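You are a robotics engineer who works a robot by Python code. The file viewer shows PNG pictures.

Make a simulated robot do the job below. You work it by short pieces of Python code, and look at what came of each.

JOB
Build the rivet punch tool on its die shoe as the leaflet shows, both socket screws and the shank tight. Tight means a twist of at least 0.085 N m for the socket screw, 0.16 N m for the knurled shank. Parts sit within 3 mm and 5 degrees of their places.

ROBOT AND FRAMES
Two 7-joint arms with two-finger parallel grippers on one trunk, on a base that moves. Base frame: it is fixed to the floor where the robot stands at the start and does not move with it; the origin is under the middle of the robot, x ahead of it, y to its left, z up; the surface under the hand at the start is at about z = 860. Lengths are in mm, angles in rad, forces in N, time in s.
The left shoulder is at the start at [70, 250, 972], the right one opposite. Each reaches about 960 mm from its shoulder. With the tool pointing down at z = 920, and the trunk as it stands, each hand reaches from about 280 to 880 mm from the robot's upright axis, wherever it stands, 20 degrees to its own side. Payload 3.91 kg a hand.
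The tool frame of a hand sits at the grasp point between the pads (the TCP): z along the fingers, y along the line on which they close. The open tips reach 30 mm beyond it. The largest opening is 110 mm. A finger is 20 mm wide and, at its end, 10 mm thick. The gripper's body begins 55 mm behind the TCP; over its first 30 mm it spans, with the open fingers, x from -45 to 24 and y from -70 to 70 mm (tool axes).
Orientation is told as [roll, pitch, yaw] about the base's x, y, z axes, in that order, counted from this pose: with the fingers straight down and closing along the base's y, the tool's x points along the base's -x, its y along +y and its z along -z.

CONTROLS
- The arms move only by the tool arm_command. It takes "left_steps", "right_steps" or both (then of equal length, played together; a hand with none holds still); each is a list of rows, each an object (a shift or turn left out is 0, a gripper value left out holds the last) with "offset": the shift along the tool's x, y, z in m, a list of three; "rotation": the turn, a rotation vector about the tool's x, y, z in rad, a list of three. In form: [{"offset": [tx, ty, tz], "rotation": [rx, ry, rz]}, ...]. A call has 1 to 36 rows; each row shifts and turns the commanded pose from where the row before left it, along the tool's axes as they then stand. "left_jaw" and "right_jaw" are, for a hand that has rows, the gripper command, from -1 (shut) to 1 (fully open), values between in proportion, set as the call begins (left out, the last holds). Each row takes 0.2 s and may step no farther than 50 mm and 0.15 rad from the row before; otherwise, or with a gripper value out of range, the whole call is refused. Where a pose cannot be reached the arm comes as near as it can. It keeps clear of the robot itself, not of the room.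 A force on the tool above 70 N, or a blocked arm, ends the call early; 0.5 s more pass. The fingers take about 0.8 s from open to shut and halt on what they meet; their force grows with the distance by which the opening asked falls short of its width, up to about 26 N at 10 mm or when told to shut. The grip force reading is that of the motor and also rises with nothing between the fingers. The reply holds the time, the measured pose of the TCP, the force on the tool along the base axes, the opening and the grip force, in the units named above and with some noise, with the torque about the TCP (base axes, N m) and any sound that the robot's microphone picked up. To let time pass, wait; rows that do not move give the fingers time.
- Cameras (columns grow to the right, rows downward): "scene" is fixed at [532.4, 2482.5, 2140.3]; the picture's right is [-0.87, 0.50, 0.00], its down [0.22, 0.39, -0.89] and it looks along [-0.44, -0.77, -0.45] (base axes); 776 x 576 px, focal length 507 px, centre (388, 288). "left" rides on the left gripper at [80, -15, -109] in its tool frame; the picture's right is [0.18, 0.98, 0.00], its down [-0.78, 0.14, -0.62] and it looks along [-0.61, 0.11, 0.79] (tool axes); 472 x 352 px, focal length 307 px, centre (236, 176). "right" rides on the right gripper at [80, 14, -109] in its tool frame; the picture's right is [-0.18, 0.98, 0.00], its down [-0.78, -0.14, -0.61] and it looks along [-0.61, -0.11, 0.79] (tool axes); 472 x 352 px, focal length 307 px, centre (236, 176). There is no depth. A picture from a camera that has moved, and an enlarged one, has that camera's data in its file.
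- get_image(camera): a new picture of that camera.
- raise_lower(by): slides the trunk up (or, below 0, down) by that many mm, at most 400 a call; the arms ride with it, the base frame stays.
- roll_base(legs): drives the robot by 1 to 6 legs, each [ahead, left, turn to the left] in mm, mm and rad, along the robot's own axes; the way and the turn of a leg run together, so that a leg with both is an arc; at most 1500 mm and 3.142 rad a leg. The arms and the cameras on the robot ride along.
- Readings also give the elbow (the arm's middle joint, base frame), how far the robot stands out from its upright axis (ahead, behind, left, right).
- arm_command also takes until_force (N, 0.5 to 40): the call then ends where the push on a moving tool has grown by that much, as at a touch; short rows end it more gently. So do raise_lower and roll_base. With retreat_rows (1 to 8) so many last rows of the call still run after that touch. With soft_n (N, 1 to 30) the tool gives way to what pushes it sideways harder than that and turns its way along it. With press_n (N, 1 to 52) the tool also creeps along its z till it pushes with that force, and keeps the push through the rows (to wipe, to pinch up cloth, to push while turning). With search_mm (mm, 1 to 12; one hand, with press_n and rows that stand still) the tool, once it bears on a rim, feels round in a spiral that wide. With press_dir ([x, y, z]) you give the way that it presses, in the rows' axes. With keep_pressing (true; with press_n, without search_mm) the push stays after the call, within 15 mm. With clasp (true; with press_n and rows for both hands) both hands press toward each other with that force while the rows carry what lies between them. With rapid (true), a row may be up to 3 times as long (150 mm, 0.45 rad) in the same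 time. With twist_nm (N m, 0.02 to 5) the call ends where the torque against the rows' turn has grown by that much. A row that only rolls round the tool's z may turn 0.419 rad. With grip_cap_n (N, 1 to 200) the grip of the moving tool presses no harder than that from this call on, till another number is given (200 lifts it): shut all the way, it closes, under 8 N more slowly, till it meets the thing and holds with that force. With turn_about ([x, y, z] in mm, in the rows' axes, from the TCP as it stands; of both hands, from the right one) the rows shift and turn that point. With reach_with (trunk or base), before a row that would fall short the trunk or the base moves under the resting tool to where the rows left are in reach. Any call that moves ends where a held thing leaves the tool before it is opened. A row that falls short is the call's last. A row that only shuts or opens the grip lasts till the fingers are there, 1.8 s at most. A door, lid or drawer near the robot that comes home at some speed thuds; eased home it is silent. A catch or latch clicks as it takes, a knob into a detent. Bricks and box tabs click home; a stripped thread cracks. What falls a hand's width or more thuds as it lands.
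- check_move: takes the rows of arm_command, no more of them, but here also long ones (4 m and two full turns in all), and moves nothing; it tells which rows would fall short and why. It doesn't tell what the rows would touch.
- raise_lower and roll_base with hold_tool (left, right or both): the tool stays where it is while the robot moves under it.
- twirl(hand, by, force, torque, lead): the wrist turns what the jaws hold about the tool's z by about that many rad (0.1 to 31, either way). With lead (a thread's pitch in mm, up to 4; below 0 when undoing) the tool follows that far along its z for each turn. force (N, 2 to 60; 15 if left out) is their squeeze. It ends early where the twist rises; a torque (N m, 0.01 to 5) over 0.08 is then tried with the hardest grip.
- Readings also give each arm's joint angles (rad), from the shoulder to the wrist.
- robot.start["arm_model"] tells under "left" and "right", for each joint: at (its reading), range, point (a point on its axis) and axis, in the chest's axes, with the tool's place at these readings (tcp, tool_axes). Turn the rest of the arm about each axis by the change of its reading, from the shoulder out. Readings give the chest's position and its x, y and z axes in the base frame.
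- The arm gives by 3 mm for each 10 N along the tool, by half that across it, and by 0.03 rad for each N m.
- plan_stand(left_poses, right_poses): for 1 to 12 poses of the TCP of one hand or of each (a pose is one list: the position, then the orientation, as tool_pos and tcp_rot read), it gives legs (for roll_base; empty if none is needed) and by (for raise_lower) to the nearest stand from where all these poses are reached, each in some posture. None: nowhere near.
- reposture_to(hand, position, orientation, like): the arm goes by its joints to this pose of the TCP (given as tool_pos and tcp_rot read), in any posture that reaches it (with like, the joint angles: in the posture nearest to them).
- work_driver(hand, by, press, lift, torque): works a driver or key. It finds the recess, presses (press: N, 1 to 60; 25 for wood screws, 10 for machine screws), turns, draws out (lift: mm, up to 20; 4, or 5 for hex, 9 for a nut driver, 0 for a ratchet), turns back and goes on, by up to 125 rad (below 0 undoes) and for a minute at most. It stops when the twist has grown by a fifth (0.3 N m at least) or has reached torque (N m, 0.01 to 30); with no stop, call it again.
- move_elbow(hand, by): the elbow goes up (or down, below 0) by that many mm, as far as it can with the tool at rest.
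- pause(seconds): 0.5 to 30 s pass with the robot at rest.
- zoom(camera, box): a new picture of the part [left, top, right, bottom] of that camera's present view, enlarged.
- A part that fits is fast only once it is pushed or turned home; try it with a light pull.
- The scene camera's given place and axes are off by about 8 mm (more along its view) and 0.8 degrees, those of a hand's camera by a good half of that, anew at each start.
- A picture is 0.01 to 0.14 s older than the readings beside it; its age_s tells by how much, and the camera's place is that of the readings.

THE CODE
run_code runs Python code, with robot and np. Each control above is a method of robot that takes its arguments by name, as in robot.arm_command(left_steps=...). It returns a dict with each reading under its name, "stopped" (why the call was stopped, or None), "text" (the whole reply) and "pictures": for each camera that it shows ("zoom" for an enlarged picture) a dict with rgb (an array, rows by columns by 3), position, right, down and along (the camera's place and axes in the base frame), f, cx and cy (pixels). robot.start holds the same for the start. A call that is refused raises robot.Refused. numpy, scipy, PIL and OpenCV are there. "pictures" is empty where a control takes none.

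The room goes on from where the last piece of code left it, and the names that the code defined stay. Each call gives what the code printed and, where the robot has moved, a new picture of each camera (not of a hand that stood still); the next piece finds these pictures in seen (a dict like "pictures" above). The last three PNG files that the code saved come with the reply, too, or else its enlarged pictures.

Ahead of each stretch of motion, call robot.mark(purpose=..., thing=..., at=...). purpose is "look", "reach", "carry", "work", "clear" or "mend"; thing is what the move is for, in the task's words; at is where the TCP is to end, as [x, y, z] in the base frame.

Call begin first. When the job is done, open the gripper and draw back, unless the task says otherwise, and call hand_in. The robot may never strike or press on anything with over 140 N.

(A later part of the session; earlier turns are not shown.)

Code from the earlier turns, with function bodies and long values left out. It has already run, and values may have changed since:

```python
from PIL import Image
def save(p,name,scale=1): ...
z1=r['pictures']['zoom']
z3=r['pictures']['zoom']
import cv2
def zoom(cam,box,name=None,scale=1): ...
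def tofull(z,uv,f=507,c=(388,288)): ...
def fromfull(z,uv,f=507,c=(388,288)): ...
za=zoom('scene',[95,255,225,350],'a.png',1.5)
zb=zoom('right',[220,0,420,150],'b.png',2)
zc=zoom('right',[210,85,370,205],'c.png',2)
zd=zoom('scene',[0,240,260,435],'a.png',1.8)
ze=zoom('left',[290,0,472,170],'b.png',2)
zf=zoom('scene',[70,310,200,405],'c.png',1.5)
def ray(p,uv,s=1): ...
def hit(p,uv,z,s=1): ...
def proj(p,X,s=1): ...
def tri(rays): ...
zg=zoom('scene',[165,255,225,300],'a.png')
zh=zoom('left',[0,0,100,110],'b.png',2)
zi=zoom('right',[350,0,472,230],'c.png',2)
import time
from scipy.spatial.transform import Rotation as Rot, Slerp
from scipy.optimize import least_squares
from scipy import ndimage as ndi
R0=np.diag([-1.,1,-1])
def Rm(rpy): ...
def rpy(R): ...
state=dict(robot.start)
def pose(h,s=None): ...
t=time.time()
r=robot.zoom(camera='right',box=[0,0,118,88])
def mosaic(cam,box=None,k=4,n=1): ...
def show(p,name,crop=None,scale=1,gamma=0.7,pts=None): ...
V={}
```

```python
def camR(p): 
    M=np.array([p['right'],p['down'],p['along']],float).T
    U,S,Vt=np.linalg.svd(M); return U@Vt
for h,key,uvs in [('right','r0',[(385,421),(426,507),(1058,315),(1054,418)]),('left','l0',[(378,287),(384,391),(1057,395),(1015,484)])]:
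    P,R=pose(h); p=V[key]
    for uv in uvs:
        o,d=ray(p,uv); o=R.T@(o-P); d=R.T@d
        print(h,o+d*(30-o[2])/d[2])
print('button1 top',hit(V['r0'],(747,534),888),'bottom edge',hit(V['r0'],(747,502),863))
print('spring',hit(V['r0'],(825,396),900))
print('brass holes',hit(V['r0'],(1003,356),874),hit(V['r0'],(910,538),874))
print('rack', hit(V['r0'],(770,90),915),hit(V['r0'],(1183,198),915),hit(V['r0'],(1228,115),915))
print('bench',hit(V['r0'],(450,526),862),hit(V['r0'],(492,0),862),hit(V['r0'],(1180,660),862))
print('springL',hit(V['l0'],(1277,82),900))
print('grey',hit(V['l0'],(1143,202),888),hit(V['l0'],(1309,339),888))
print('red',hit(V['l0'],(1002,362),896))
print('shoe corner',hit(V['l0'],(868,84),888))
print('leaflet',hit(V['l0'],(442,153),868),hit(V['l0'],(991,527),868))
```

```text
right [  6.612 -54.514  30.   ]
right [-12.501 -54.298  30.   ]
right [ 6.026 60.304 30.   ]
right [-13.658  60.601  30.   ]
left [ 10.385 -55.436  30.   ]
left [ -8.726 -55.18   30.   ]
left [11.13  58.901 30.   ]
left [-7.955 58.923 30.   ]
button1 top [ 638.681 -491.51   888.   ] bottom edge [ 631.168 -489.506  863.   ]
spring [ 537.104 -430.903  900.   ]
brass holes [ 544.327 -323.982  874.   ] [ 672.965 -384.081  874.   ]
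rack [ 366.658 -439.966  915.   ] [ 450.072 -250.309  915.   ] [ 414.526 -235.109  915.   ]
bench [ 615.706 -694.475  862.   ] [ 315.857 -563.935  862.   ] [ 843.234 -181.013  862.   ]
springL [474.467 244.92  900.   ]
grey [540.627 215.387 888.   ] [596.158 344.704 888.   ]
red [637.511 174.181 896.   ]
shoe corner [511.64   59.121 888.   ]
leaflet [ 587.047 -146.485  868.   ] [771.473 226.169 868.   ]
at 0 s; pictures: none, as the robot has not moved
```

```python
# rough joint fit: scene rotation + points
obs={ 'springR':[(za,(306,295),1.5),(V['r0'],(825,396),1)],
'button':[(za,(121,311),1.5),(V['r0'],(747,534),1)],
'shank':[(za,(600,178),1.5),(zb,(293,126),2)],
'p1':[(za,(525,310),1.5),(zb,(817,254),2)],
'p2':[(za,(545,281),1.5),(zb,(690,220),2)],
's1':[(za,(568,271),1.5),(zb,(546,173),2)],
's2':[(za,(586,247),1.5),(zb,(432,142),2)],
'bh':[(za,(316,406),1.5),(zc,(732,200),2)],
'bs1':[(za,(234,408),1.5),(zh,(59,170),2),(zc,(664,333),2)],
'bs2':[(za,(158,411),1.5),(zh,(22,332),2),(zc,(607,443),2)],
'lc':[(za,(259,559),1.5),(V['l0'],(442,153),1),(V['r0'],(1303,375),1)],
'springL':[(zf,(770,292),1.5),(ze,(753,114),2)],
'g1':[(zf,(627,313),1.5),(ze,(568,280),2)],'g2':[(zf,(530,470),1.5),(ze,(796,468),2)],
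'r1':[(zf,(409,312),1.5),(ze,(372,501),2)],
'sc':[(zf,(658,163),1.5),(ze,(187,116),2)],
'rk':[(za,(486,370),1.5),(V['r0'],(1183,198),1)]}
def adj(p,x):
    q=dict(p); R=Rot.from_rotvec(x[:3]).as_matrix()@camR(p)
    q['right'],q['down'],q['along']=R.T; q['position']=p['position']+x[3:6]; return q
def fix0(p,x):
    if p['position'][2]>2000: return adj(p,x[:6])
    return adj(p,x[6:12]) if p['position'][1]<-300 else adj(p,x[12:18])
def res(x,ret=False):
    out=[];X={}
    for k,l in obs.items():
        rs=[ray(fix0(p,x),uv,s) for p,uv,s in l]; X[k]=tri(rs)[0]
        for o,d in rs: out+=list(np.cross(X[k]-o,d)/0.7)
    if ret: return X
    return np.r_[out,x[:3]/0.01,x[3:6]/8,x[6:9]/.005,(x[9:12]-[-3,-3,0])/2,x[12:15]/.005,(x[15:18]-[1,-1.8,0])/2]
s=least_squares(res,np.zeros(18),x_scale=np.tile([.01]*3+[5]*3,3)); x0=s.x; print(x0,s.cost)
X=res(x0,True)
for k in X: print(k,X[k])
SC=lambda p: adj(p,x0[:6])
def height(p,uv,xy,s=1):
    o,d=ray(p,uv,s); t=(np.array(xy[:2])-o[:2])@d[:2]/(d[:2]@d[:2]); return o+t*d
A=SC(za)
print('shoe bottom',height(A,(444,697),X['sc'],1.5))
zs=X['sc'][2]
cs=[hit(A,uv,zs,1.5) for uv in [(434,655),(645,645),(749,462)]];print(cs)
hs=[hit(A,uv,zs,1.5) for uv in [(608,535),(586,573)]];print('holes',hs)
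ps=[hit(A,uv,zs,1.5) for uv in [(631,492),(557,615)]];print('post feet',ps)
print('post tops',height(A,(601,350),ps[0],1.5),height(A,(522,458),ps[1],1.5))
print('collar tops',height(A,(628,470),ps[0],1.5),height(A,(553,592),ps[1],1.5))
print('button bottom',height(A,(128,345),X['button'],1.5),'spring bottom',height(A,(317,347),X['springR'],1.5))
print('button2',hit(SC(zg),(278,313),860),'holder',hit(SC(zg),(312,368),860),hit(SC(zg),(353,387),860))
print('leaflet',[hit(SC(z1),uv,865) for uv in [(643,296),(430,542)]])
```

```text
[-0.009  0.01   0.007 -4.009 -1.445  2.814 -0.003 -0.     0.001 -3.267 -3.151 -0.044  0.001 -0.001 -0.006  1.518 -1.559 -0.131] 3.671228202779847
springR [ 533.708 -434.852  900.128]
button [ 636.287 -495.439  887.237]
shank [ 356.893 -413.52   949.775]
p1 [ 420.966 -266.819  935.312]
p2 [ 405.057 -303.526  935.388]
s1 [ 389.183 -340.769  922.749]
s2 [ 374.884 -372.644  922.669]
bh [ 542.368 -327.846  873.005]
bs1 [ 586.093 -348.248  873.282]
bs2 [ 626.319 -367.141  872.875]
lc [ 588.596 -148.304  867.927]
springL [478.759 244.747 899.297]
g1 [544.555 213.616 889.612]
g2 [600.648 342.28  889.04 ]
r1 [641.141 171.796 896.713]
sc [514.078  57.348 888.886]
rk [ 449.148 -251.713  908.484]
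shoe bottom [514.027  57.348 862.778]
[array([513.987,  56.835, 888.886]), array([413.005, 100.515, 888.886]), array([328.508, -93.685, 888.886])]
holes [array([412.911, -39.922, 888.886]), array([429.87 ,   0.631, 888.886])]
post feet [array([394.028, -87.879, 888.886]), array([450.265,  42.8  , 888.886])]
post tops [393.831 -87.869 980.531] [450.095  42.806 986.442]
collar tops [393.149 -87.833 903.072] [449.692  42.819 903.248]
button bottom [ 637.422 -495.397  863.859] spring bottom [ 534.622 -434.85   864.156]
button2 [ 227.979 -480.524  860.   ] holder [ 225.047 -411.41   860.   ] [ 212.488 -381.719  860.   ]
leaflet [array([ 589.596, -156.384,  865.   ]), array([779.497, 218.338, 865.   ])]
at 0 s; pictures: none, as the robot has not moved
```

```python
for h in ['left','right']:
    p=robot.start['pictures'][h]; P,R=pose(h)
    print(h,p['position'],R.T@(p['position']-P),(R.T@camR(p)).T.round(4).tolist())
def plan(P0,Rs,wps,n=None,vmax=45,wmax=0.14,blend=40):
    """wps: list of (pos, yaw or rpy). smooth blended path; returns list of poses"""
    e0=rpy(Rs)
    pts=[np.r_[P0,e0]]
    for p,o in wps:
        o=np.array([0,0,o],float) if np.isscalar(o) else np.array(o,float)
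        pts.append(np.r_[p,o])
    pts=np.array(pts)
    pts[0,5]+=2*np.pi*np.round((pts[1,5]-pts[0,5])/(2*np.pi))
    def L(d): return np.maximum(np.linalg.norm(d[...,:3],axis=-1),np.linalg.norm(d[...,3:],axis=-1)*vmax/wmax)
    path=[pts[0]]
    for i in range(1,len(pts)-1):
        a,b,c=pts[i-1],pts[i],pts[i+1]
        la,lc=np.linalg.norm((a-b)[:3])+1e-6,np.linalg.norm((c-b)[:3])+1e-6
        A=b+(a-b)*min(.5,blend/la); C=b+(c-b)*min(.5,blend/lc)
        for t in np.linspace(0,1,15): path.append((1-t)**2*A+2*t*(1-t)*b+t*t*C)
    path.append(pts[-1]); path=np.array(path)
    s=np.r_[0,np.cumsum(L(np.diff(path,axis=0))+1e-9)]
    def prof(n):
        i=np.arange(n); w=np.minimum(1,np.minimum((i+1)/2.5,(n-i)/3.)); return w/w.sum()
    m=2
    while prof(m).max()*s[-1]>vmax: m+=1
    m=max(m,n or 0)
    ss=np.cumsum(prof(m))*s[-1]
    Q=np.stack([np.interp(ss,s,path[:,j]) for j in range(6)],1)
    return [(q[:3],Rm(q[3:])) for q in Q]
def rows(P,R,poses):
    out=[]
    for p,r in poses:
        out.append({'offset':(R.T@(p-P)/1000).tolist(),'rotation':Rot.from_matrix(R.T@r).as_rotvec().tolist()}); P,R=p,r
    return out
P,R=pose('right'); rr=rows(P,R,plan(P,R,[([636,-495,1000],-1.2)]))
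P,R=pose('left'); ll=rows(P,R,plan(P,R,[([490,300,1130],1.16)],n=len(rr)))
print(len(rr),len(ll)); print(robot.check_move(left_steps=ll,right_steps=rr)['text'])
a=zoom('scene',[90,170,200,255]); show(a,'a.png',scale=2,gamma=0.55);
```

```text
left [ 423.   -35.8 1367.9] [  79.142  -14.303 -108.992] [[0.1775, 0.9841, 0.0011], [-0.774, 0.1403, -0.6175], [-0.6078, 0.1088, 0.7866]]
right [ 262.9 -449.6 1363.5] [  79.575   16.388 -108.463] [[-0.1792, 0.9838, 0.0011], [-0.7753, -0.1405, -0.6157], [-0.6056, -0.1112, 0.7879]]
11 11
every row is in reach
at 0 s; pictures: scene, a.png
```

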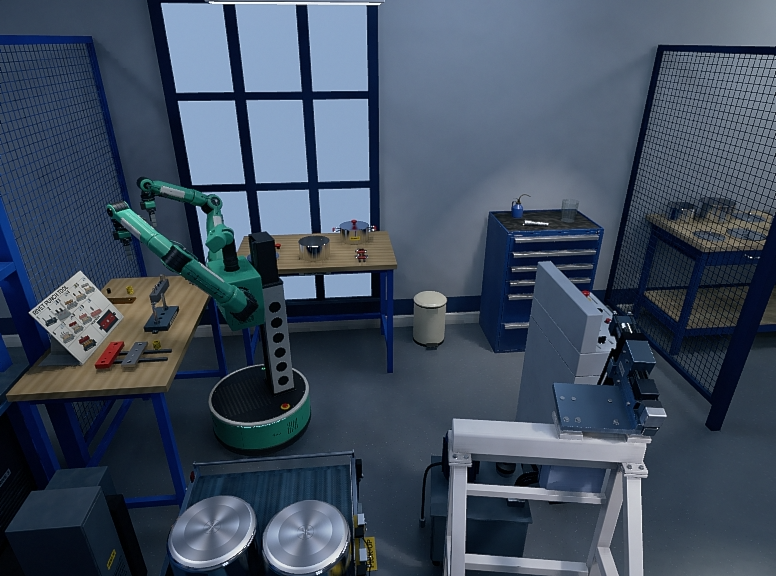

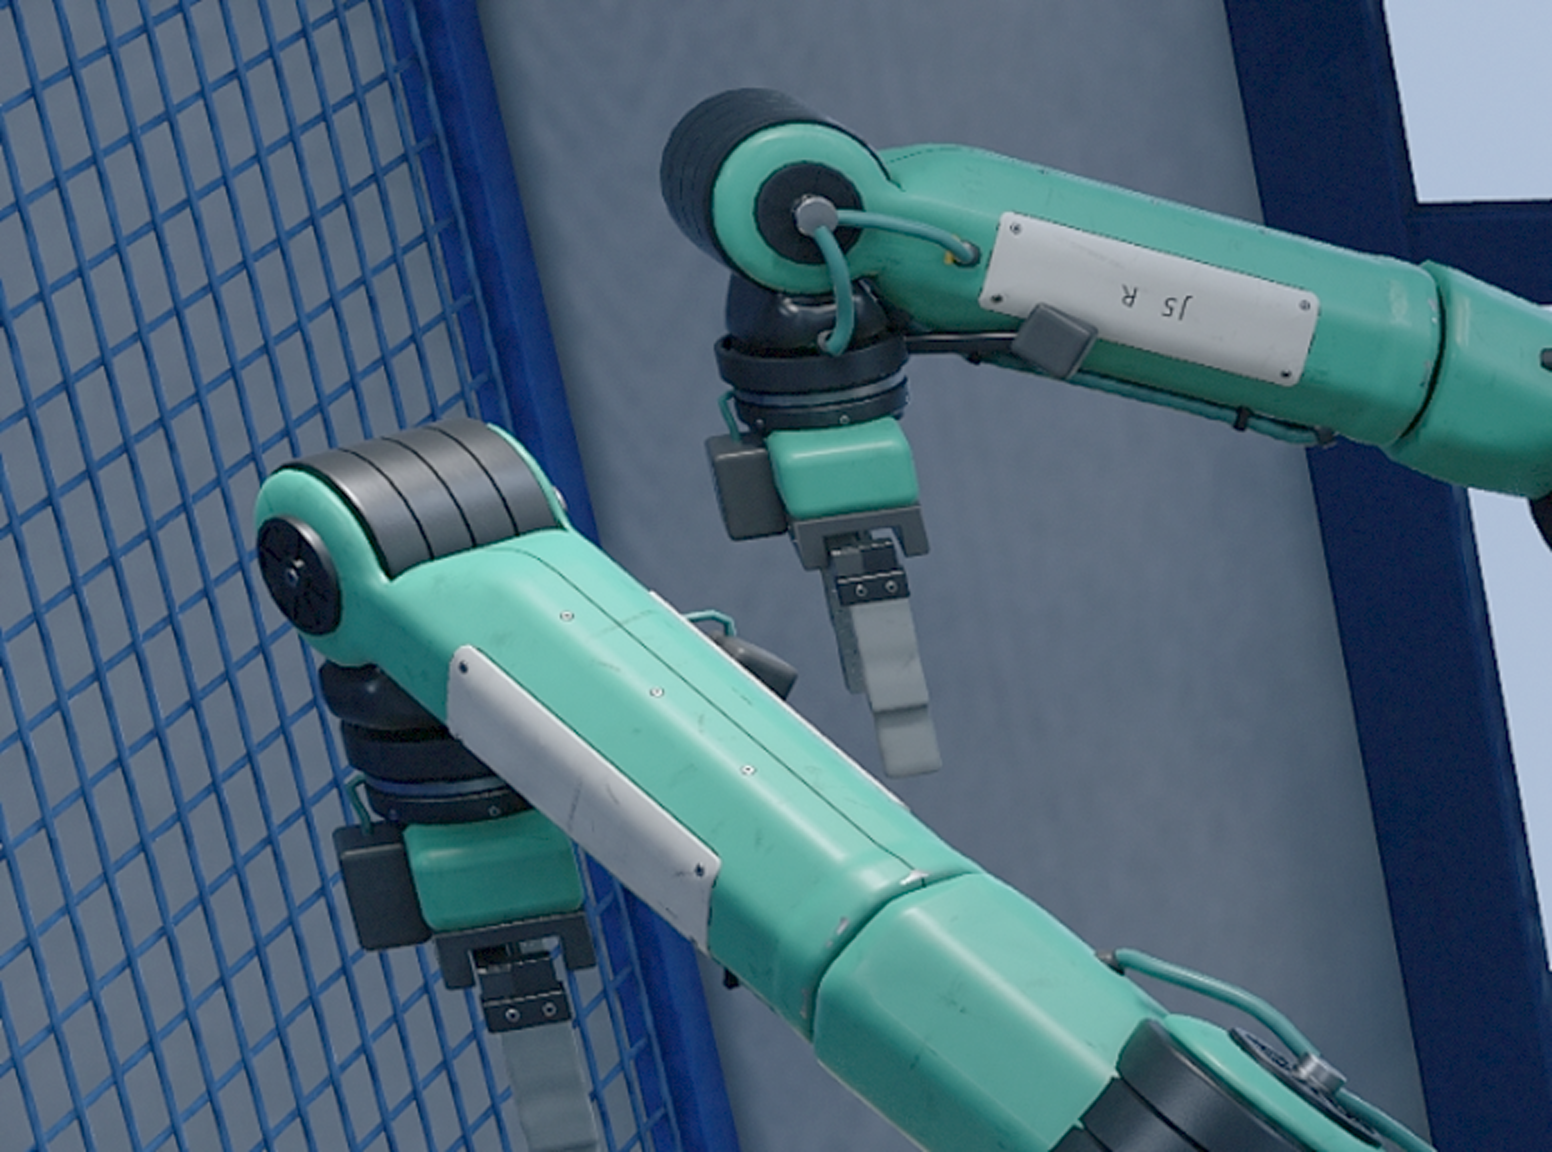

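```python
nn=np.array([0.917,-0.399,0]); ss_=np.array([0.399,0.917,0])
f1=hit(V['r0'],(0,115),60); f2=hit(V['r0'],(470,220),60); print('fence',f1,f2,f1@nn,f2@nn)
assert min(f1@nn,f2@nn)>920
LOG=[]; CMD={h:pose(h) for h in ['left','right']}
def jaw(w): return float(np.clip(w/55-1,-1,1))
def upd(r,quiet=False):
    global state
    state={**state,**r}; LOG.append({k:(v if k!='pictures' else {c:{a:b for a,b in p.items() if a!='rgb'} for c,p in v.items()}) for k,v in r.items()})
    if not quiet: print(r['text'])
    return r
pr=plan(*CMD['right'],[([636,-495,1000],-1.2)]); pl=plan(*CMD['left'],[([490,300,1130],1.16)],n=len(pr))
robot.mark(purpose='reach',thing='first black die button',at=[636,-495,900])
r=upd(robot.arm_command(left_steps=rows(*CMD['left'],pl),right_steps=rows(*CMD['right'],pr),right_jaw=jaw(44),left_jaw=jaw(56)))
CMD['right']=pr[-1]; CMD['left']=pl[-1]
for h in ['left','right']:
    p=r['pictures'][h]; P,R=pose(h)
    print(h,p['position'],R.T@(p['position']-P),(R.T@camR(p)).T.round(4).tolist())
```

```text
fence [  412.411 -1433.788    60.   ] [ 658.201 -865.655   60.   ] 950.2620636815382 948.966935527507
clock: 3.5
left_tool_pos: [485.7, 301.1, 1130.7]
left_tcp_rot: [0.001, -0.002, 1.161]
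left_force: [0.3, 0.0, 0.3]
left_moment: [0.04, -0.03, -0.02]
left_width: 55.9
left_grasp_force: 0.0
left_joint angles: [2.639, 0.831, -2.087, 1.682, -0.873, 1.831, -1.225]
left_elbow: [216.4, 532.4, 1213.8]
right_tool_pos: [637.4, -493.7, 1000.0]
right_tcp_rot: [0.001, 0.0, -1.198]
right_force: [0.4, 1.0, 1.1]
right_moment: [-0.02, 0.01, -0.01]
right_width: 43.8
right_grasp_force: 0.0
right_joint angles: [-0.651, 2.381, 0.518, 1.23, -0.892, 1.522, -1.834]
right_elbow: [263.1, -517.9, 1197.9]
left joints allow a turn about the tool's z of: [1.92, -4.363]
right joints allow a turn about the tool's z of: [4.887, -1.222]
trunk travel left (down, up): [-407.0, 533.0]
robot x, y, heading: [-3.2, -1.7, -0.001]
stands out: [698.0, 290.0, 619.0, 601.0]
chest position: [3.0, 0.1, 971.5]
chest axes: [[1.0, 0.0001, -0.0033], [-0.0001, 1.0, 0.0004], [0.0033, -0.0004, 1.0]]
Traceback (most recent call last):
  File "code11", line 17, in <module>
    p=r['pictures'][h]; P,R=pose(h)
      ~~~~~~~~~~~~~^^^
KeyError: 'left'
at 3 s; pictures: scene, right, left
```

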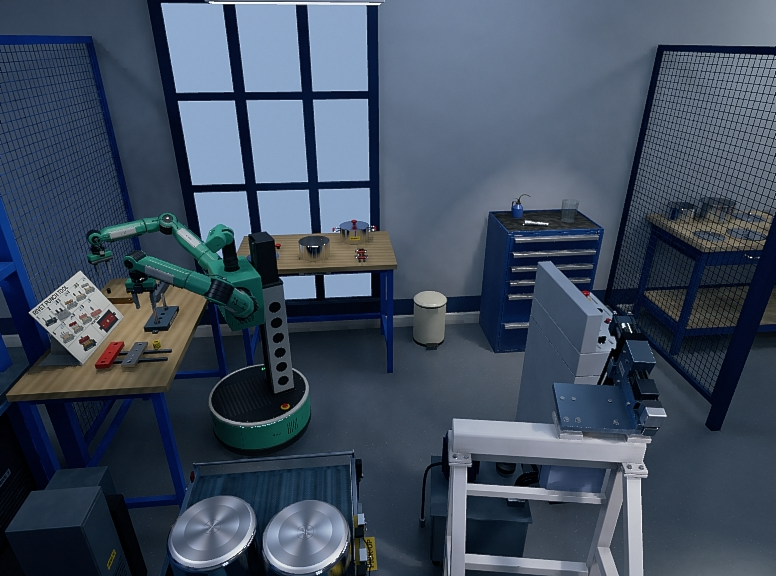

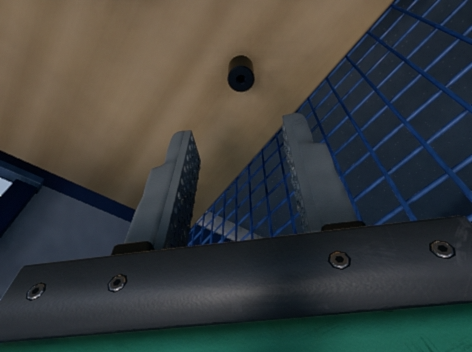

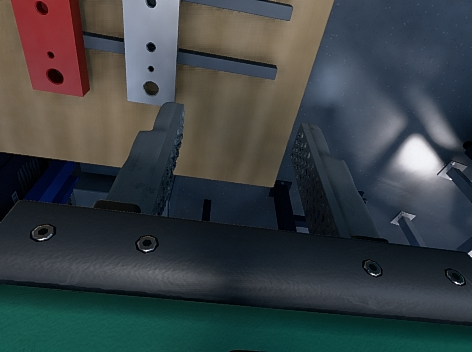

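```python
PAIRS={'left':[],'right':[]}
def pair(h,p):
    P,R=pose(h); PAIRS[h].append((P,R,np.array(p['position']),camR(p),CMD[h]))
    print(h,'cam',p['position'],'in tool',R.T@(p['position']-P),'in cmd',CMD[h][1].T@(p['position']-CMD[h][0]),(R.T@camR(p)).T.round(4).tolist())
for h in ['left','right']: pair(h,seen[h])
V['r1']=mosaic('right',[0,0,472,260],3); V['l1']=mosaic('left',[0,0,472,260],3)
V['r1b']=mosaic('right',[165,45,320,175],6)
show(V['r1b'],'a.png'); show(V['l1'],'b.png')
a=zoom('scene',[130,245,240,335]); show(a,'c.png',scale=1.5);
```

```text
left cam [ 467.6  220.9 1241.1] in tool [  80.55   -15.242 -110.577] in cmd [  81.464  -11.051 -111.1  ] [[0.1759, 0.9844, 0.0019], [-0.7754, 0.1397, -0.6158], [-0.6065, 0.1069, 0.7879]]
right cam [ 620.9 -414.  1108.7] in tool [  80.235   13.77  -108.686] in cmd [  80.967   15.277 -108.7  ] [[-0.1779, 0.984, 0.0039], [-0.7769, -0.1381, -0.6143], [-0.604, -0.1123, 0.789]]
at 3 s; pictures: a.png, b.png, c.png
```

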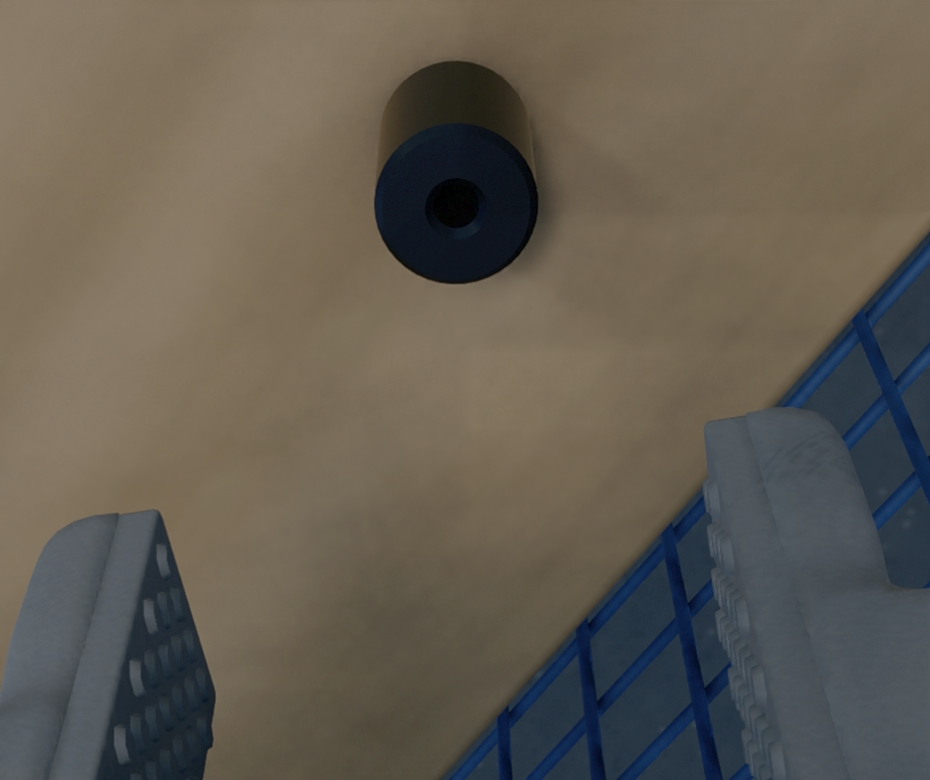

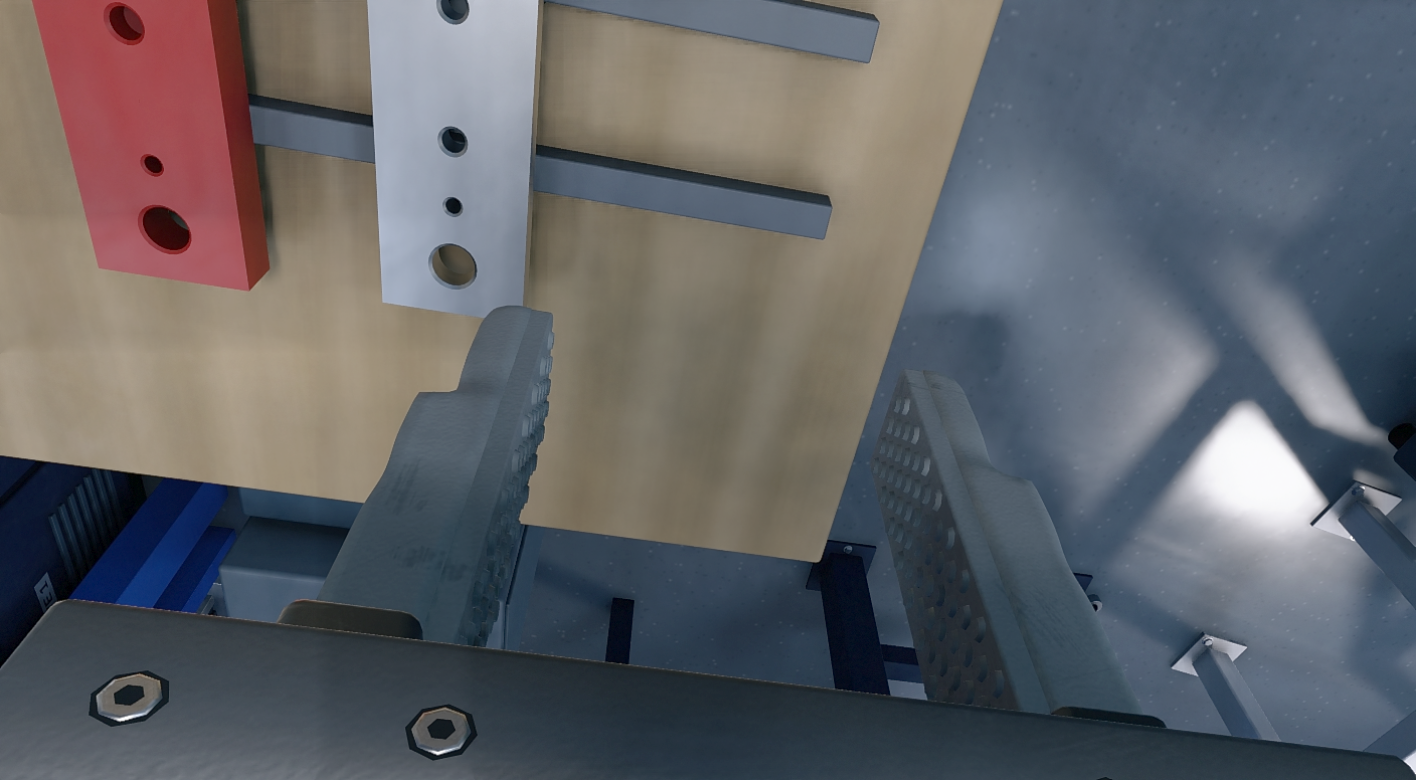

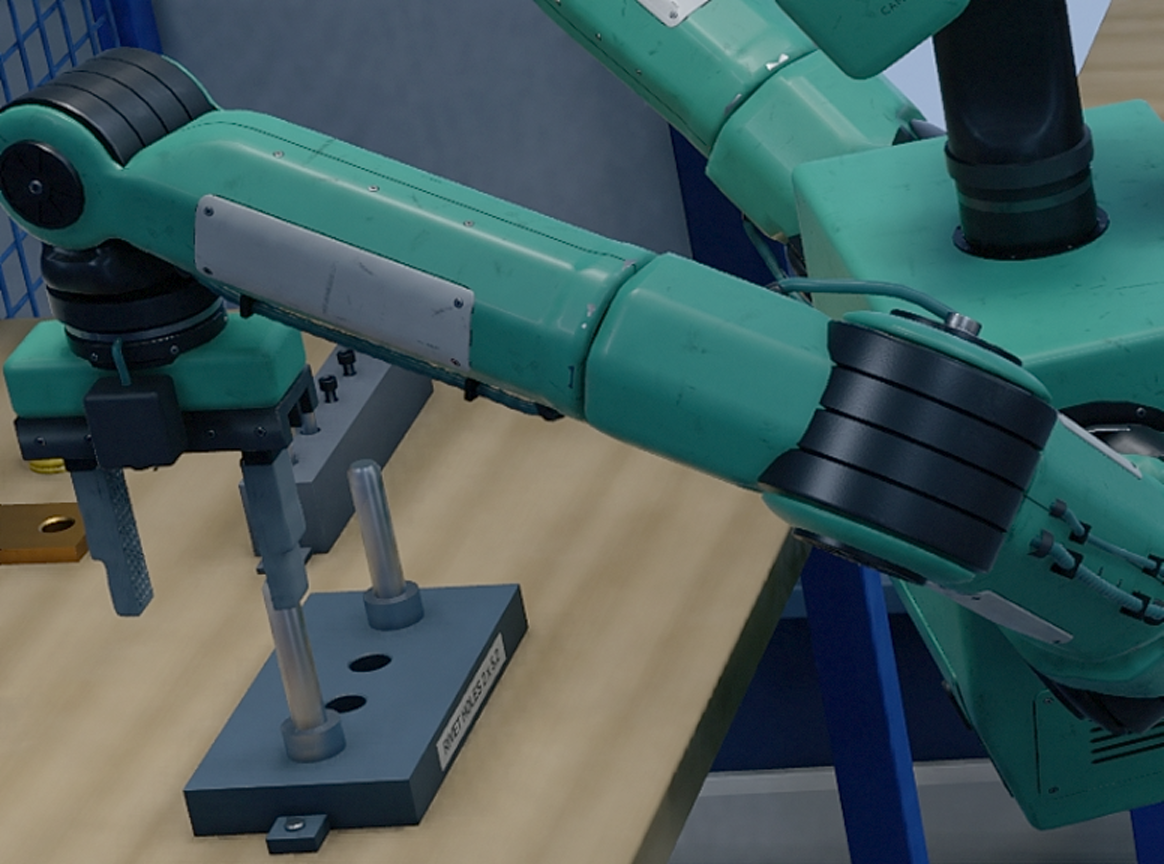

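```python
def mount(h):
    sg=1 if h=='right' else -1; az=np.radians(10.27)*sg; t=np.radians(38)
    al=np.array([-np.sin(t)*np.cos(az),-np.sin(t)*np.sin(az),np.cos(t)]); ri=np.array([-np.sin(az),np.cos(az),0]); dn=np.cross(al,ri)
    return np.array([80,14.5*sg,-109.]),np.array([ri,dn,al]).T
def hand(p):
    m,M=mount(p['cam']); R=camR(p)@M.T; return np.array(p['position'])-R@m,R
CAL={'right':np.array([0,0,0,3.3,-3,0.]),'left':np.array([0,0,0,-1.2,-1.8,0.])}
def C(p,x=None,tool=False):
    if isinstance(p,str): p=V[p]
    h=p['cam']
    if h=='scene': return adj(p,x0[:6])
    x=CAL[h] if x is None else x
    m,M=mount(h); P,R=(np.zeros(3),np.eye(3)) if tool else hand(p)
    q=dict(p); q['position']=P+R@(m+x[3:6]); q['right'],q['down'],q['along']=(R@Rot.from_rotvec(x[:3]).as_matrix()@M).T
    if len(x)>6: q['f']=p['f']*(1+x[6])
    return q
def now(h):
    p=robot.get_image(camera=h)['pictures'][h]; p['cam']=h; return hand(p)
def samp(p,uv,sig=0.8):
    if p.get('_s') is None: p['_s']=ndi.gaussian_filter(np.sqrt(p['rgb'].astype(np.float32)+4),(sig,sig,0))
    return np.stack([ndi.map_coordinates(p['_s'][...,c],[uv[...,1]-.5,uv[...,0]-.5],order=1,mode='nearest') for c in range(3)],-1)
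THUMBS=[]
def circ(key,uv,z,r,band=1.0,arc=None,tool=False,name='',fixr=False,it=3,sign=0):
    """fit level circle; arc=(a0,a1) deg, 0 = away from the camera"""
    p=C(key,tool=tool); c=hit(p,uv,z) if len(uv)==2 else np.array([uv[0],uv[1],z],float)
    a0=np.arctan2(*(c-p['position'])[1::-1])
    an=a0+np.radians(np.linspace(-180,177,120) if arc is None else np.concatenate([np.arange(a,b,2.5) for a,b in np.reshape(arc,(-1,2))]))
    D=np.stack([np.cos(an),np.sin(an),0*an],1)
    for k in range(it):
        b=band*(1,.7,.45,.4,.4)[k]; t=np.linspace(-b,b,41)
        I=samp(V[key],proj(p,c+D[:,None]*(r+t)[None,:,None]))
        G=np.gradient(I,axis=1); g=np.linalg.norm(G,axis=-1) if sign==0 else sign*G.sum(-1)
        g=ndi.gaussian_filter(g,(1.0,1.2),mode='nearest')
        E=c+D*(r+t[g.argmax(1)])[:,None]
        f=lambda x:np.linalg.norm(E[:,:2]-x[:2],axis=1)-(r if fixr else x[2])
        s=least_squares(f,[c[0],c[1],r],loss='cauchy',f_scale=0.08); c=np.r_[s.x[:2],z]; r=r if fixr else s.x[2]
    u=proj(p,c); e=proj(p,E); rad=np.abs(proj(p,c+D*r)-u).max()*1.5
    im=show(V[key],None,[u[0]-rad,u[1]-rad,u[0]+rad,u[1]+rad],140/rad,0.55,[e[::2],proj(p,c+D*r)[1::4],u])
    T=np.zeros((284,284,3),np.uint8); im=im[:284,:284]; T[:im.shape[0],:im.shape[1]]=im; cv2.putText(T,key+' '+name,(4,16),0,.5,(255,255,0)); THUMBS.append(T)
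    print(key,name,'c',c,'r %.2f'%r,'mad %.3f'%np.median(np.abs(s.fun)))
    return dict(uv=u,c=c,r=r,rr=r/abs(p['position'][2]-z))
def thumbs(name='t.png',w=5):
    global THUMBS
    T=THUMBS; THUMBS=[]
    if not T: return
    w=min(w,len(T)); T=T+[T[0]*0]*(-len(T)%w)
    Image.fromarray(np.vstack([np.hstack(T[i:i+w]) for i in range(0,len(T),w)])).save(name)
OBS={}
def ob(name,key,uv,z,r,**k):
    o=circ(key,uv,z,r,name=name,**k); OBS.setdefault(name,{})[key]=o; return o
def click(name,key,uv): OBS.setdefault(name,{})[key]=dict(uv=np.array(uv,float))
ob('b1','r1b',(456,203),886,10,band=1,arc=(-85,85))
ob('b1','r0',(747,533),886,10,band=2,arc=(-85,85))
ob('gL','l0',(1309,339),889,8.3,band=1.2); ob('gL','l1',(453,266),889,8.3,band=.7)
ob('gR','l0',(1143,202),889,8.3,band=1.2)
ob('gpL','l0',(1256,294),889,4.5,band=1.); ob('gpL','l1',(453,142),889,4.5,band=.7)
ob('gpR','l0',(1203,252),889,4.5,band=1.)
ob('gsL','l0',(1283,317),889,3.2,band=1.); ob('gsL','l1',(453,206),889,3.2,band=.7)
ob('gsR','l0',(1174,228),889,3.2,band=1.)
ob('rR','l0',(1002,362),897,8.3,band=1.); ob('rL','l1',(165,229),897,8.3,band=.7)
ob('bN','r0',(1003,356),873,8.3,band=1.5); ob('bF','r0',(910,538),873,8.3,band=1.5)
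thumbs()
```

```text
r1b b1 c [ 635.892 -492.729  886.   ] r 10.08 mad 0.002
r0 b1 c [ 638.001 -494.426  886.   ] r 9.65 mad 0.041
l0 gL c [596.847 341.275 889.   ] r 8.21 mad 0.083
l1 gL c [601.4   337.887 889.   ] r 8.63 mad 0.085
l0 gR c [541.888 212.98  889.   ] r 8.41 mad 0.109
l0 gpL c [577.978 297.419 889.   ] r 4.06 mad 0.047
l1 gpL c [582.739 293.656 889.   ] r 4.33 mad 0.057
l0 gpR c [560.708 257.051 889.   ] r 4.14 mad 0.072
l0 gsL c [587.544 319.627 889.   ] r 2.65 mad 0.075
l1 gsL c [592.264 315.841 889.   ] r 2.97 mad 0.069
l0 gsR c [551.498 235.217 889.   ] r 2.81 mad 0.088
l0 rR c [638.423 171.698 897.   ] r 8.21 mad 0.063
l1 rL c [698.851 296.655 897.   ] r 8.32 mad 0.052
r0 bN c [ 542.409 -326.056  873.   ] r 8.66 mad 0.144
r0 bF c [ 669.905 -386.673  873.   ] r 9.53 mad 0.108
at 3 s; pictures: t.png
```

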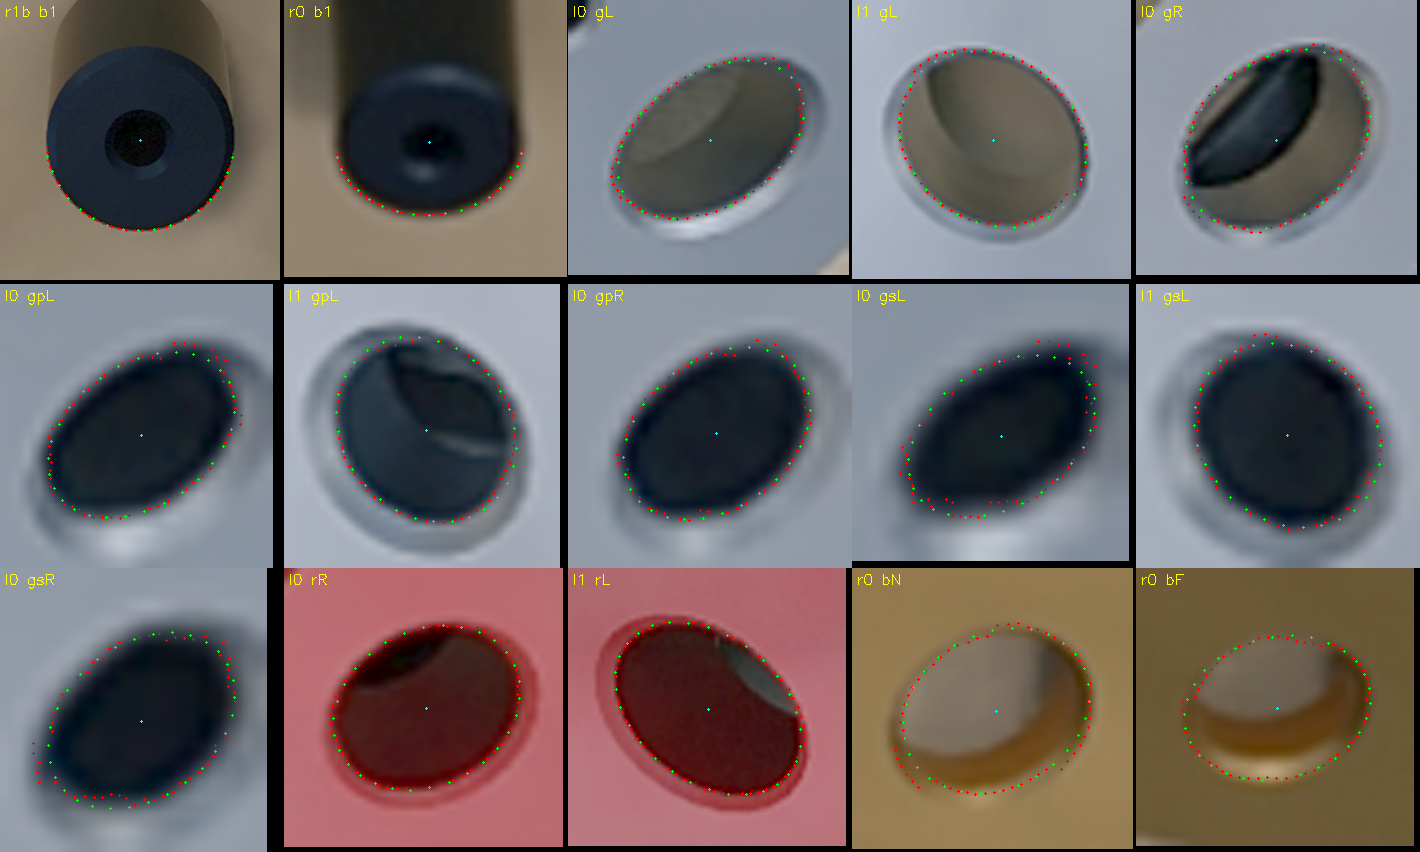

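```python
def peek(key,uv,rad=14,name=''):
    u=np.round(uv).astype(int); im=show(V[key],None,[u[0]-rad,u[1]-rad,u[0]+rad,u[1]+rad],140/rad,0.55).astype(float)
    lo,hi=np.percentile(im,[1,99]); im=((im-lo)/(hi-lo+1)*220+20).clip(0,255).astype(np.uint8)
    T=np.zeros((284,284,3),np.uint8); T[:im.shape[0],:im.shape[1]]=im[:284,:284]
    c=((np.array(uv)-np.maximum(u-rad,0))*140/rad).astype(int)
    cv2.drawMarker(T,(int(c[0]),int(c[1])),(255,0,0),cv2.MARKER_CROSS,14,1)
    cv2.putText(T,'%s %s %.1f,%.1f'%(key,name,uv[0],uv[1]),(4,16),0,.45,(255,255,0)); THUMBS.append(T)
for key,uvs in [('r0',[(385,421),(426,507),(1058,315),(1054,418),(450,526)]),('l0',[(378,287),(384,391),(1057,395),(1015,484),(1289,391)]),('r1b',[(159,510),(215,695),(705,423)]),('l1',[(552,313),(905,370),(874,460),(383,302),(249,291),(98,268)])]:
    for uv in uvs: peek(key,uv,28 if key=='r1b' else 14)
thumbs()
```

```text
at 3 s; pictures: t.png
```

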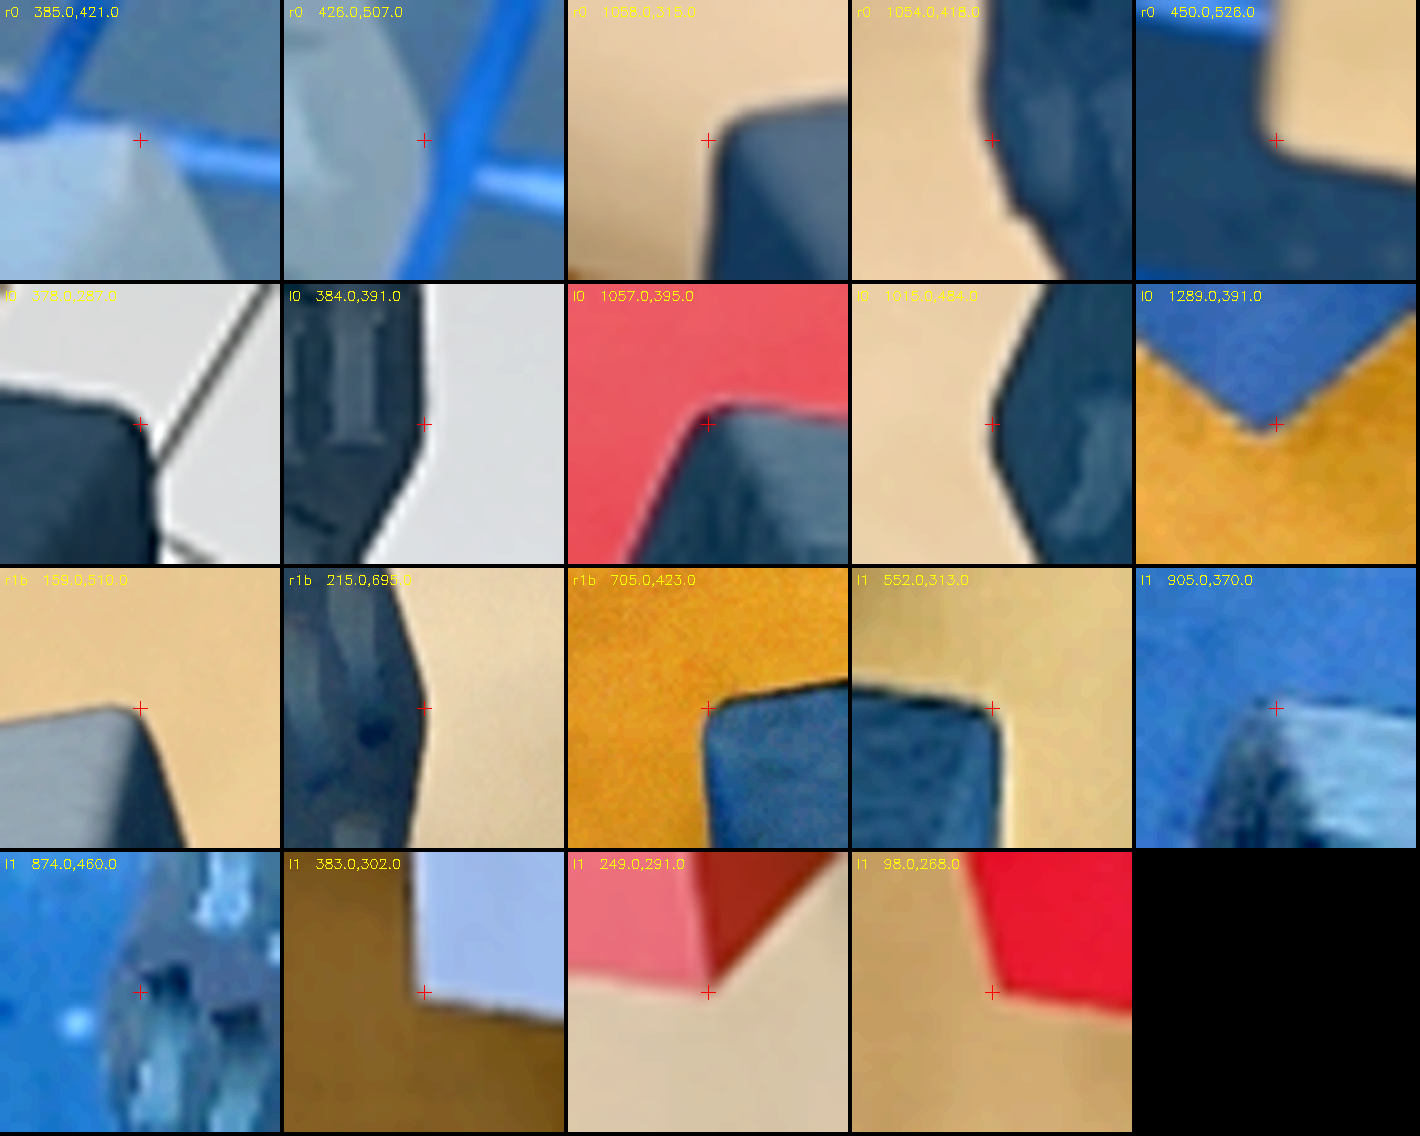

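```python
FING=[('r0',110,1,-1,(384.8,419.0)),('r0',110,-1,-1,(427.3,509)),('r0',110,1,1,(1059.3,312.7)),('r0',110,-1,1,(1052.3,416)),
('l0',110,1,-1,(378.3,285.6)),('l0',110,-1,-1,(384.3,393)),('l0',110,1,1,(1056.5,392.7)),('l0',110,-1,1,(1014.3,485)),
('r1b',44,1,-1,(158.3,508.5)),('r1b',44,-1,-1,(216,696)),('r1b',44,1,1,(703.3,422.5)),
('l1',56,1,-1,(552.9,312.6)),('l1',56,1,1,(902.5,368.7)),('l1',56,-1,1,(869.5,464))]
click('gc','l0',(1287.6,392.8)); click('gc','l1',(382.4,302.2))
click('rc','l0',(1224,457.5)); click('rc','l1',(249.2,291))
click('lc','l0',(442,153)); click('lc','r0',(1303,375))
zh['cam']='left'; zc['cam']='right'; zb['cam']='right'; V['l0h']=zh; V['r0c']=zc; V['r0b']=zb
click('bs1','l0h',(59/2,170/2)); click('bs1','r0c',(664/2,333/2)); click('bs2','l0h',(22/2,332/2)); click('bs2','r0c',(607/2,443/2)); click('bc','l0h',(90/2,610/2)); click('bc','r0c',(603/2,608/2))
import re
EXTRA=[]; PT={}
def BA(sp=0.25,sr=0.0005,verbose=True,sf=0.002):
    global FP,PT,DV
    names=[k for k in OBS if len({re.match(r'[a-z]\d+',v).group() for v in OBS[k]})>1]
    st=lambda v:re.match(r'[a-z]\d+',v).group()
    stations=sorted({st(v) for k in names for v in OBS[k]})
    HP={v:hand(V[v]) for k in names for v in OBS[k]}
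    def run(x,ret=False):
        cal={'right':x[:7],'left':x[7:14]}; a,b,c=x[14:17]; dv=dict(zip(stations,x[17:].reshape(-1,6)))
        cams={v:adj(C(v,cal[V[v]['cam']]),dv[st(v)]) for v in HP}
        out=[];X={};E={}
        for k in names:
            rs=[ray(cams[v],o['uv']) for v,o in OBS[k].items()]; Xk=tri(rs)[0]
            w=[1/np.hypot(o_.get('sig',0.2),np.linalg.norm(Xk-o)*0.0006) for (o,d),o_ in zip(rs,OBS[k].values())]
            Ms=[(np.eye(3)-np.outer(d,d)) for o,d in rs]
            Xk=np.linalg.solve(sum(M*wi**2 for M,wi in zip(Ms,w)),sum(M@o*wi**2 for M,wi,(o,d) in zip(Ms,w,rs))); X[k]=Xk
            e=[M@(Xk-o) for M,(o,d) in zip(Ms,rs)]; E[k]={v:round(float(np.linalg.norm(q)),2) for v,q in zip(OBS[k],e)}
            out+=[q*wi for q,wi in zip(e,w)]
        fe=[]; tc={v:C(v,cal[V[v]['cam']],tool=True) for v in {f[0] for f in FING}}
        for v,w,sx,sy,uv in FING:
            o,d=ray(tc[v],uv); q=np.array([sx*a,sy*(w/2+b),c])-o; q=q-d*(q@d); out.append(q/0.15); fe.append(round(float(np.linalg.norm(q)),2))
        for h in cal: out.append(cal[h]/[.006,.006,.006,3,3,3,sf])
        out.append(np.array([(c-29)/2,(b-.7)/1]))
        for s in dv: out.append(dv[s]/[sr,sr,sr,sp,sp,sp])
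        for f in EXTRA: out.append(np.atleast_1d(f(X,cal)))
        if ret: return cal,X,E,fe,dv
        return np.concatenate(out)
    xi=np.r_[np.r_[CAL['right'],0][:7],np.r_[CAL['left'],0][:7],9.7,.7,29,np.zeros(6*len(stations))]
    sc=np.r_[np.tile([.005]*3+[2]*3+[.003],2),1,1,1,np.tile([.001]*3+[.5]*3,len(stations))]
    s=least_squares(run,xi,x_scale=sc,loss='soft_l1',f_scale=2)
    cal,PT,E,fe,DV=run(s.x,True); CAL.update(cal); FP=s.x[14:17]
    sd=np.sqrt(np.diag(np.linalg.inv(s.jac.T@s.jac))); K=np.array([1e3]*3+[1]*3+[1e3])
    print('cost %.1f'%s.cost,'finger',FP,sd[14:17]); print('right',cal['right']*K,'sd',(sd[:7]*K).round(1)); print('left',cal['left']*K,'sd',(sd[7:14]*K).round(1))
    if verbose:
        print('fing',fe)
        for k in PT:
            if verbose is True or k in verbose: print(k,PT[k].round(2),E[k])
        if verbose is True: print({k:(v*K[:6]).round(1).tolist() for k,v in DV.items()})
BA()
print(hand(V['r1']), rpy(hand(V['r1'])[1]), hand(V['r0'])[0],hand(V['l0'])[0],hand(V['l1'])[0],rpy(hand(V['l1'])[1]))
```

```text
cost 6.0 finger [ 9.623  0.631 27.595] [0.057 0.13  1.581]
right [ 3.074  0.007 -1.589  0.37  -1.445  2.279 -0.198] sd [1.9 3.1 1.4 0.5 0.3 1.6 1.9]
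left [-1.772  0.585  6.826 -4.334 -1.076  0.878 -0.153] sd [2.2 2.6 1.8 0.5 0.4 1.6 1.9]
fing [0.17, 0.1, 0.12, 0.13, 0.06, 0.08, 0.06, 0.05, 0.04, 0.08, 0.12, 0.11, 0.1, 0.01]
b1 [ 637.5 -493.4  888.3] {'r1b': 0.02, 'r0': 0.05}
gL [600.63 338.73 892.39] {'l0': 0.2, 'l1': 0.1}
gpL [581.69 295.1  892.74] {'l0': 0.0, 'l1': 0.0}
gsL [591.16 316.84 893.04] {'l0': 0.06, 'l1': 0.03}
gc [634.22 345.71 893.78] {'l0': 0.02, 'l1': 0.01}
rc [678.87 326.49 901.17] {'l0': 0.19, 'l1': 0.1}
lc [ 590.21 -147.75  867.43] {'l0': 0.15, 'r0': 0.21}
bs1 [ 587.81 -347.19  872.63] {'l0h': 0.11, 'r0c': 0.11}
bs2 [ 627.71 -365.96  872.58] {'l0h': 0.06, 'r0c': 0.06}
bc [ 700.44 -369.    872.03] {'l0h': 0.02, 'r0c': 0.02}
{'l0': [0.0, 0.0, 0.0, -0.0, 0.0, -0.0], 'l1': [-0.0, -0.0, -0.0, 0.0, -0.0, 0.0], 'r0': [-0.0, 0.0, 0.0, -0.0, -0.0, 0.0], 'r1': [0.0, 0.0, -0.0, -0.0, 0.0, -0.0]}
(array([ 636.213, -493.644,  999.551]), array([[-0.365,  0.931, -0.003],
       [ 0.931,  0.365,  0.001],
       [ 0.002, -0.003, -1.   ]])) [-0.003  0.002 -1.198] [ 343.    -464.103 1254.574] [ 502.934  -21.134 1258.874] [ 486.557  300.23  1132.294] [-0.001 -0.003  1.159]
at 3 s; pictures: none, as the robot has not moved
```

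```python
def short(h,r):
    print('t',r.get('clock'),h,'pos',r.get(h+'_tool_pos'),'F',r.get(h+'_force'),'M',r.get(h+'_moment'),'w',r.get(h+'_width'),'g',r.get(h+'_grasp_force'),'stopped:',r['stopped'])
    known=('clock','left_','right_','trunk travel','robot x','stands out','chest ','left joints allow','right joints allow')
    ex=[l for l in r['text'].split('\n') if not l.startswith(known)]
    if ex: print('   ',ex)
def go(h,wps,w=None,vmax=45,wmax=0.14,blend=40,n=None,check=False,tail=0,**kw):
    Pa,Ra=now(h); err=Pa-CMD[h][0]
    ps=plan(*CMD[h],[(np.array(p,float)-err,o) for p,o in wps],n=n,vmax=vmax,wmax=wmax,blend=blend)
    rw=rows(*CMD[h],ps)+[{}]*tail
    if check: 
        t=robot.check_move(**{h+'_steps':rw})['text']; print(len(rw),'rows:',t); return t
    a={h+'_steps':rw,**kw}
    if w is not None: a[h+'_jaw']=jaw(w)
    r=upd(robot.arm_command(**a),True); short(h,r)
    P,R=now(h)
    CMD[h]=ps[-1] if not r['stopped'] and 'press_n' not in kw and 'soft_n' not in kw else (P-err,ps[-1][1])
    print('    actual',P.round(2),rpy(R).round(4),'q',r.get(h+'_joint angles'))
    return r
def grip(h,w,n=1,**kw):
    r=upd(robot.arm_command(**{h+'_steps':[{}]*n,h+'_jaw':jaw(w)},**kw),True); short(h,r); return r
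robot.mark(purpose='reach',thing='first black die button',at=[637.3,-493.3,907.5])
go('right',[([637.3,-493.3,907.5],-1.2)],vmax=30)
V['r2']=mosaic('right',[165,85,320,200],6); show(V['r2'],'a.png')
u=proj(C('r2'),PT['b1']); o=ob('b1','r2',u,888,10,band=1,arc=(-85,85)); thumbs()
```

```text
t 4.9 right pos [636.1, -491.1, 915.8] F [-0.6, -1.0, 16.7] M [0.16, -0.33, 0.01] w 43.8 g 0.1 stopped: None
    actual [ 636.93 -489.43  916.49] [ 0.013 -0.003 -1.199] q [-0.721, 2.332, 0.483, 1.349, -0.939, 1.344, -1.785]
r2 b1 c [ 638.369 -494.904  888.   ] r 9.29 mad 0.205
at 5 s; pictures: scene, right, a.png, t.png
```

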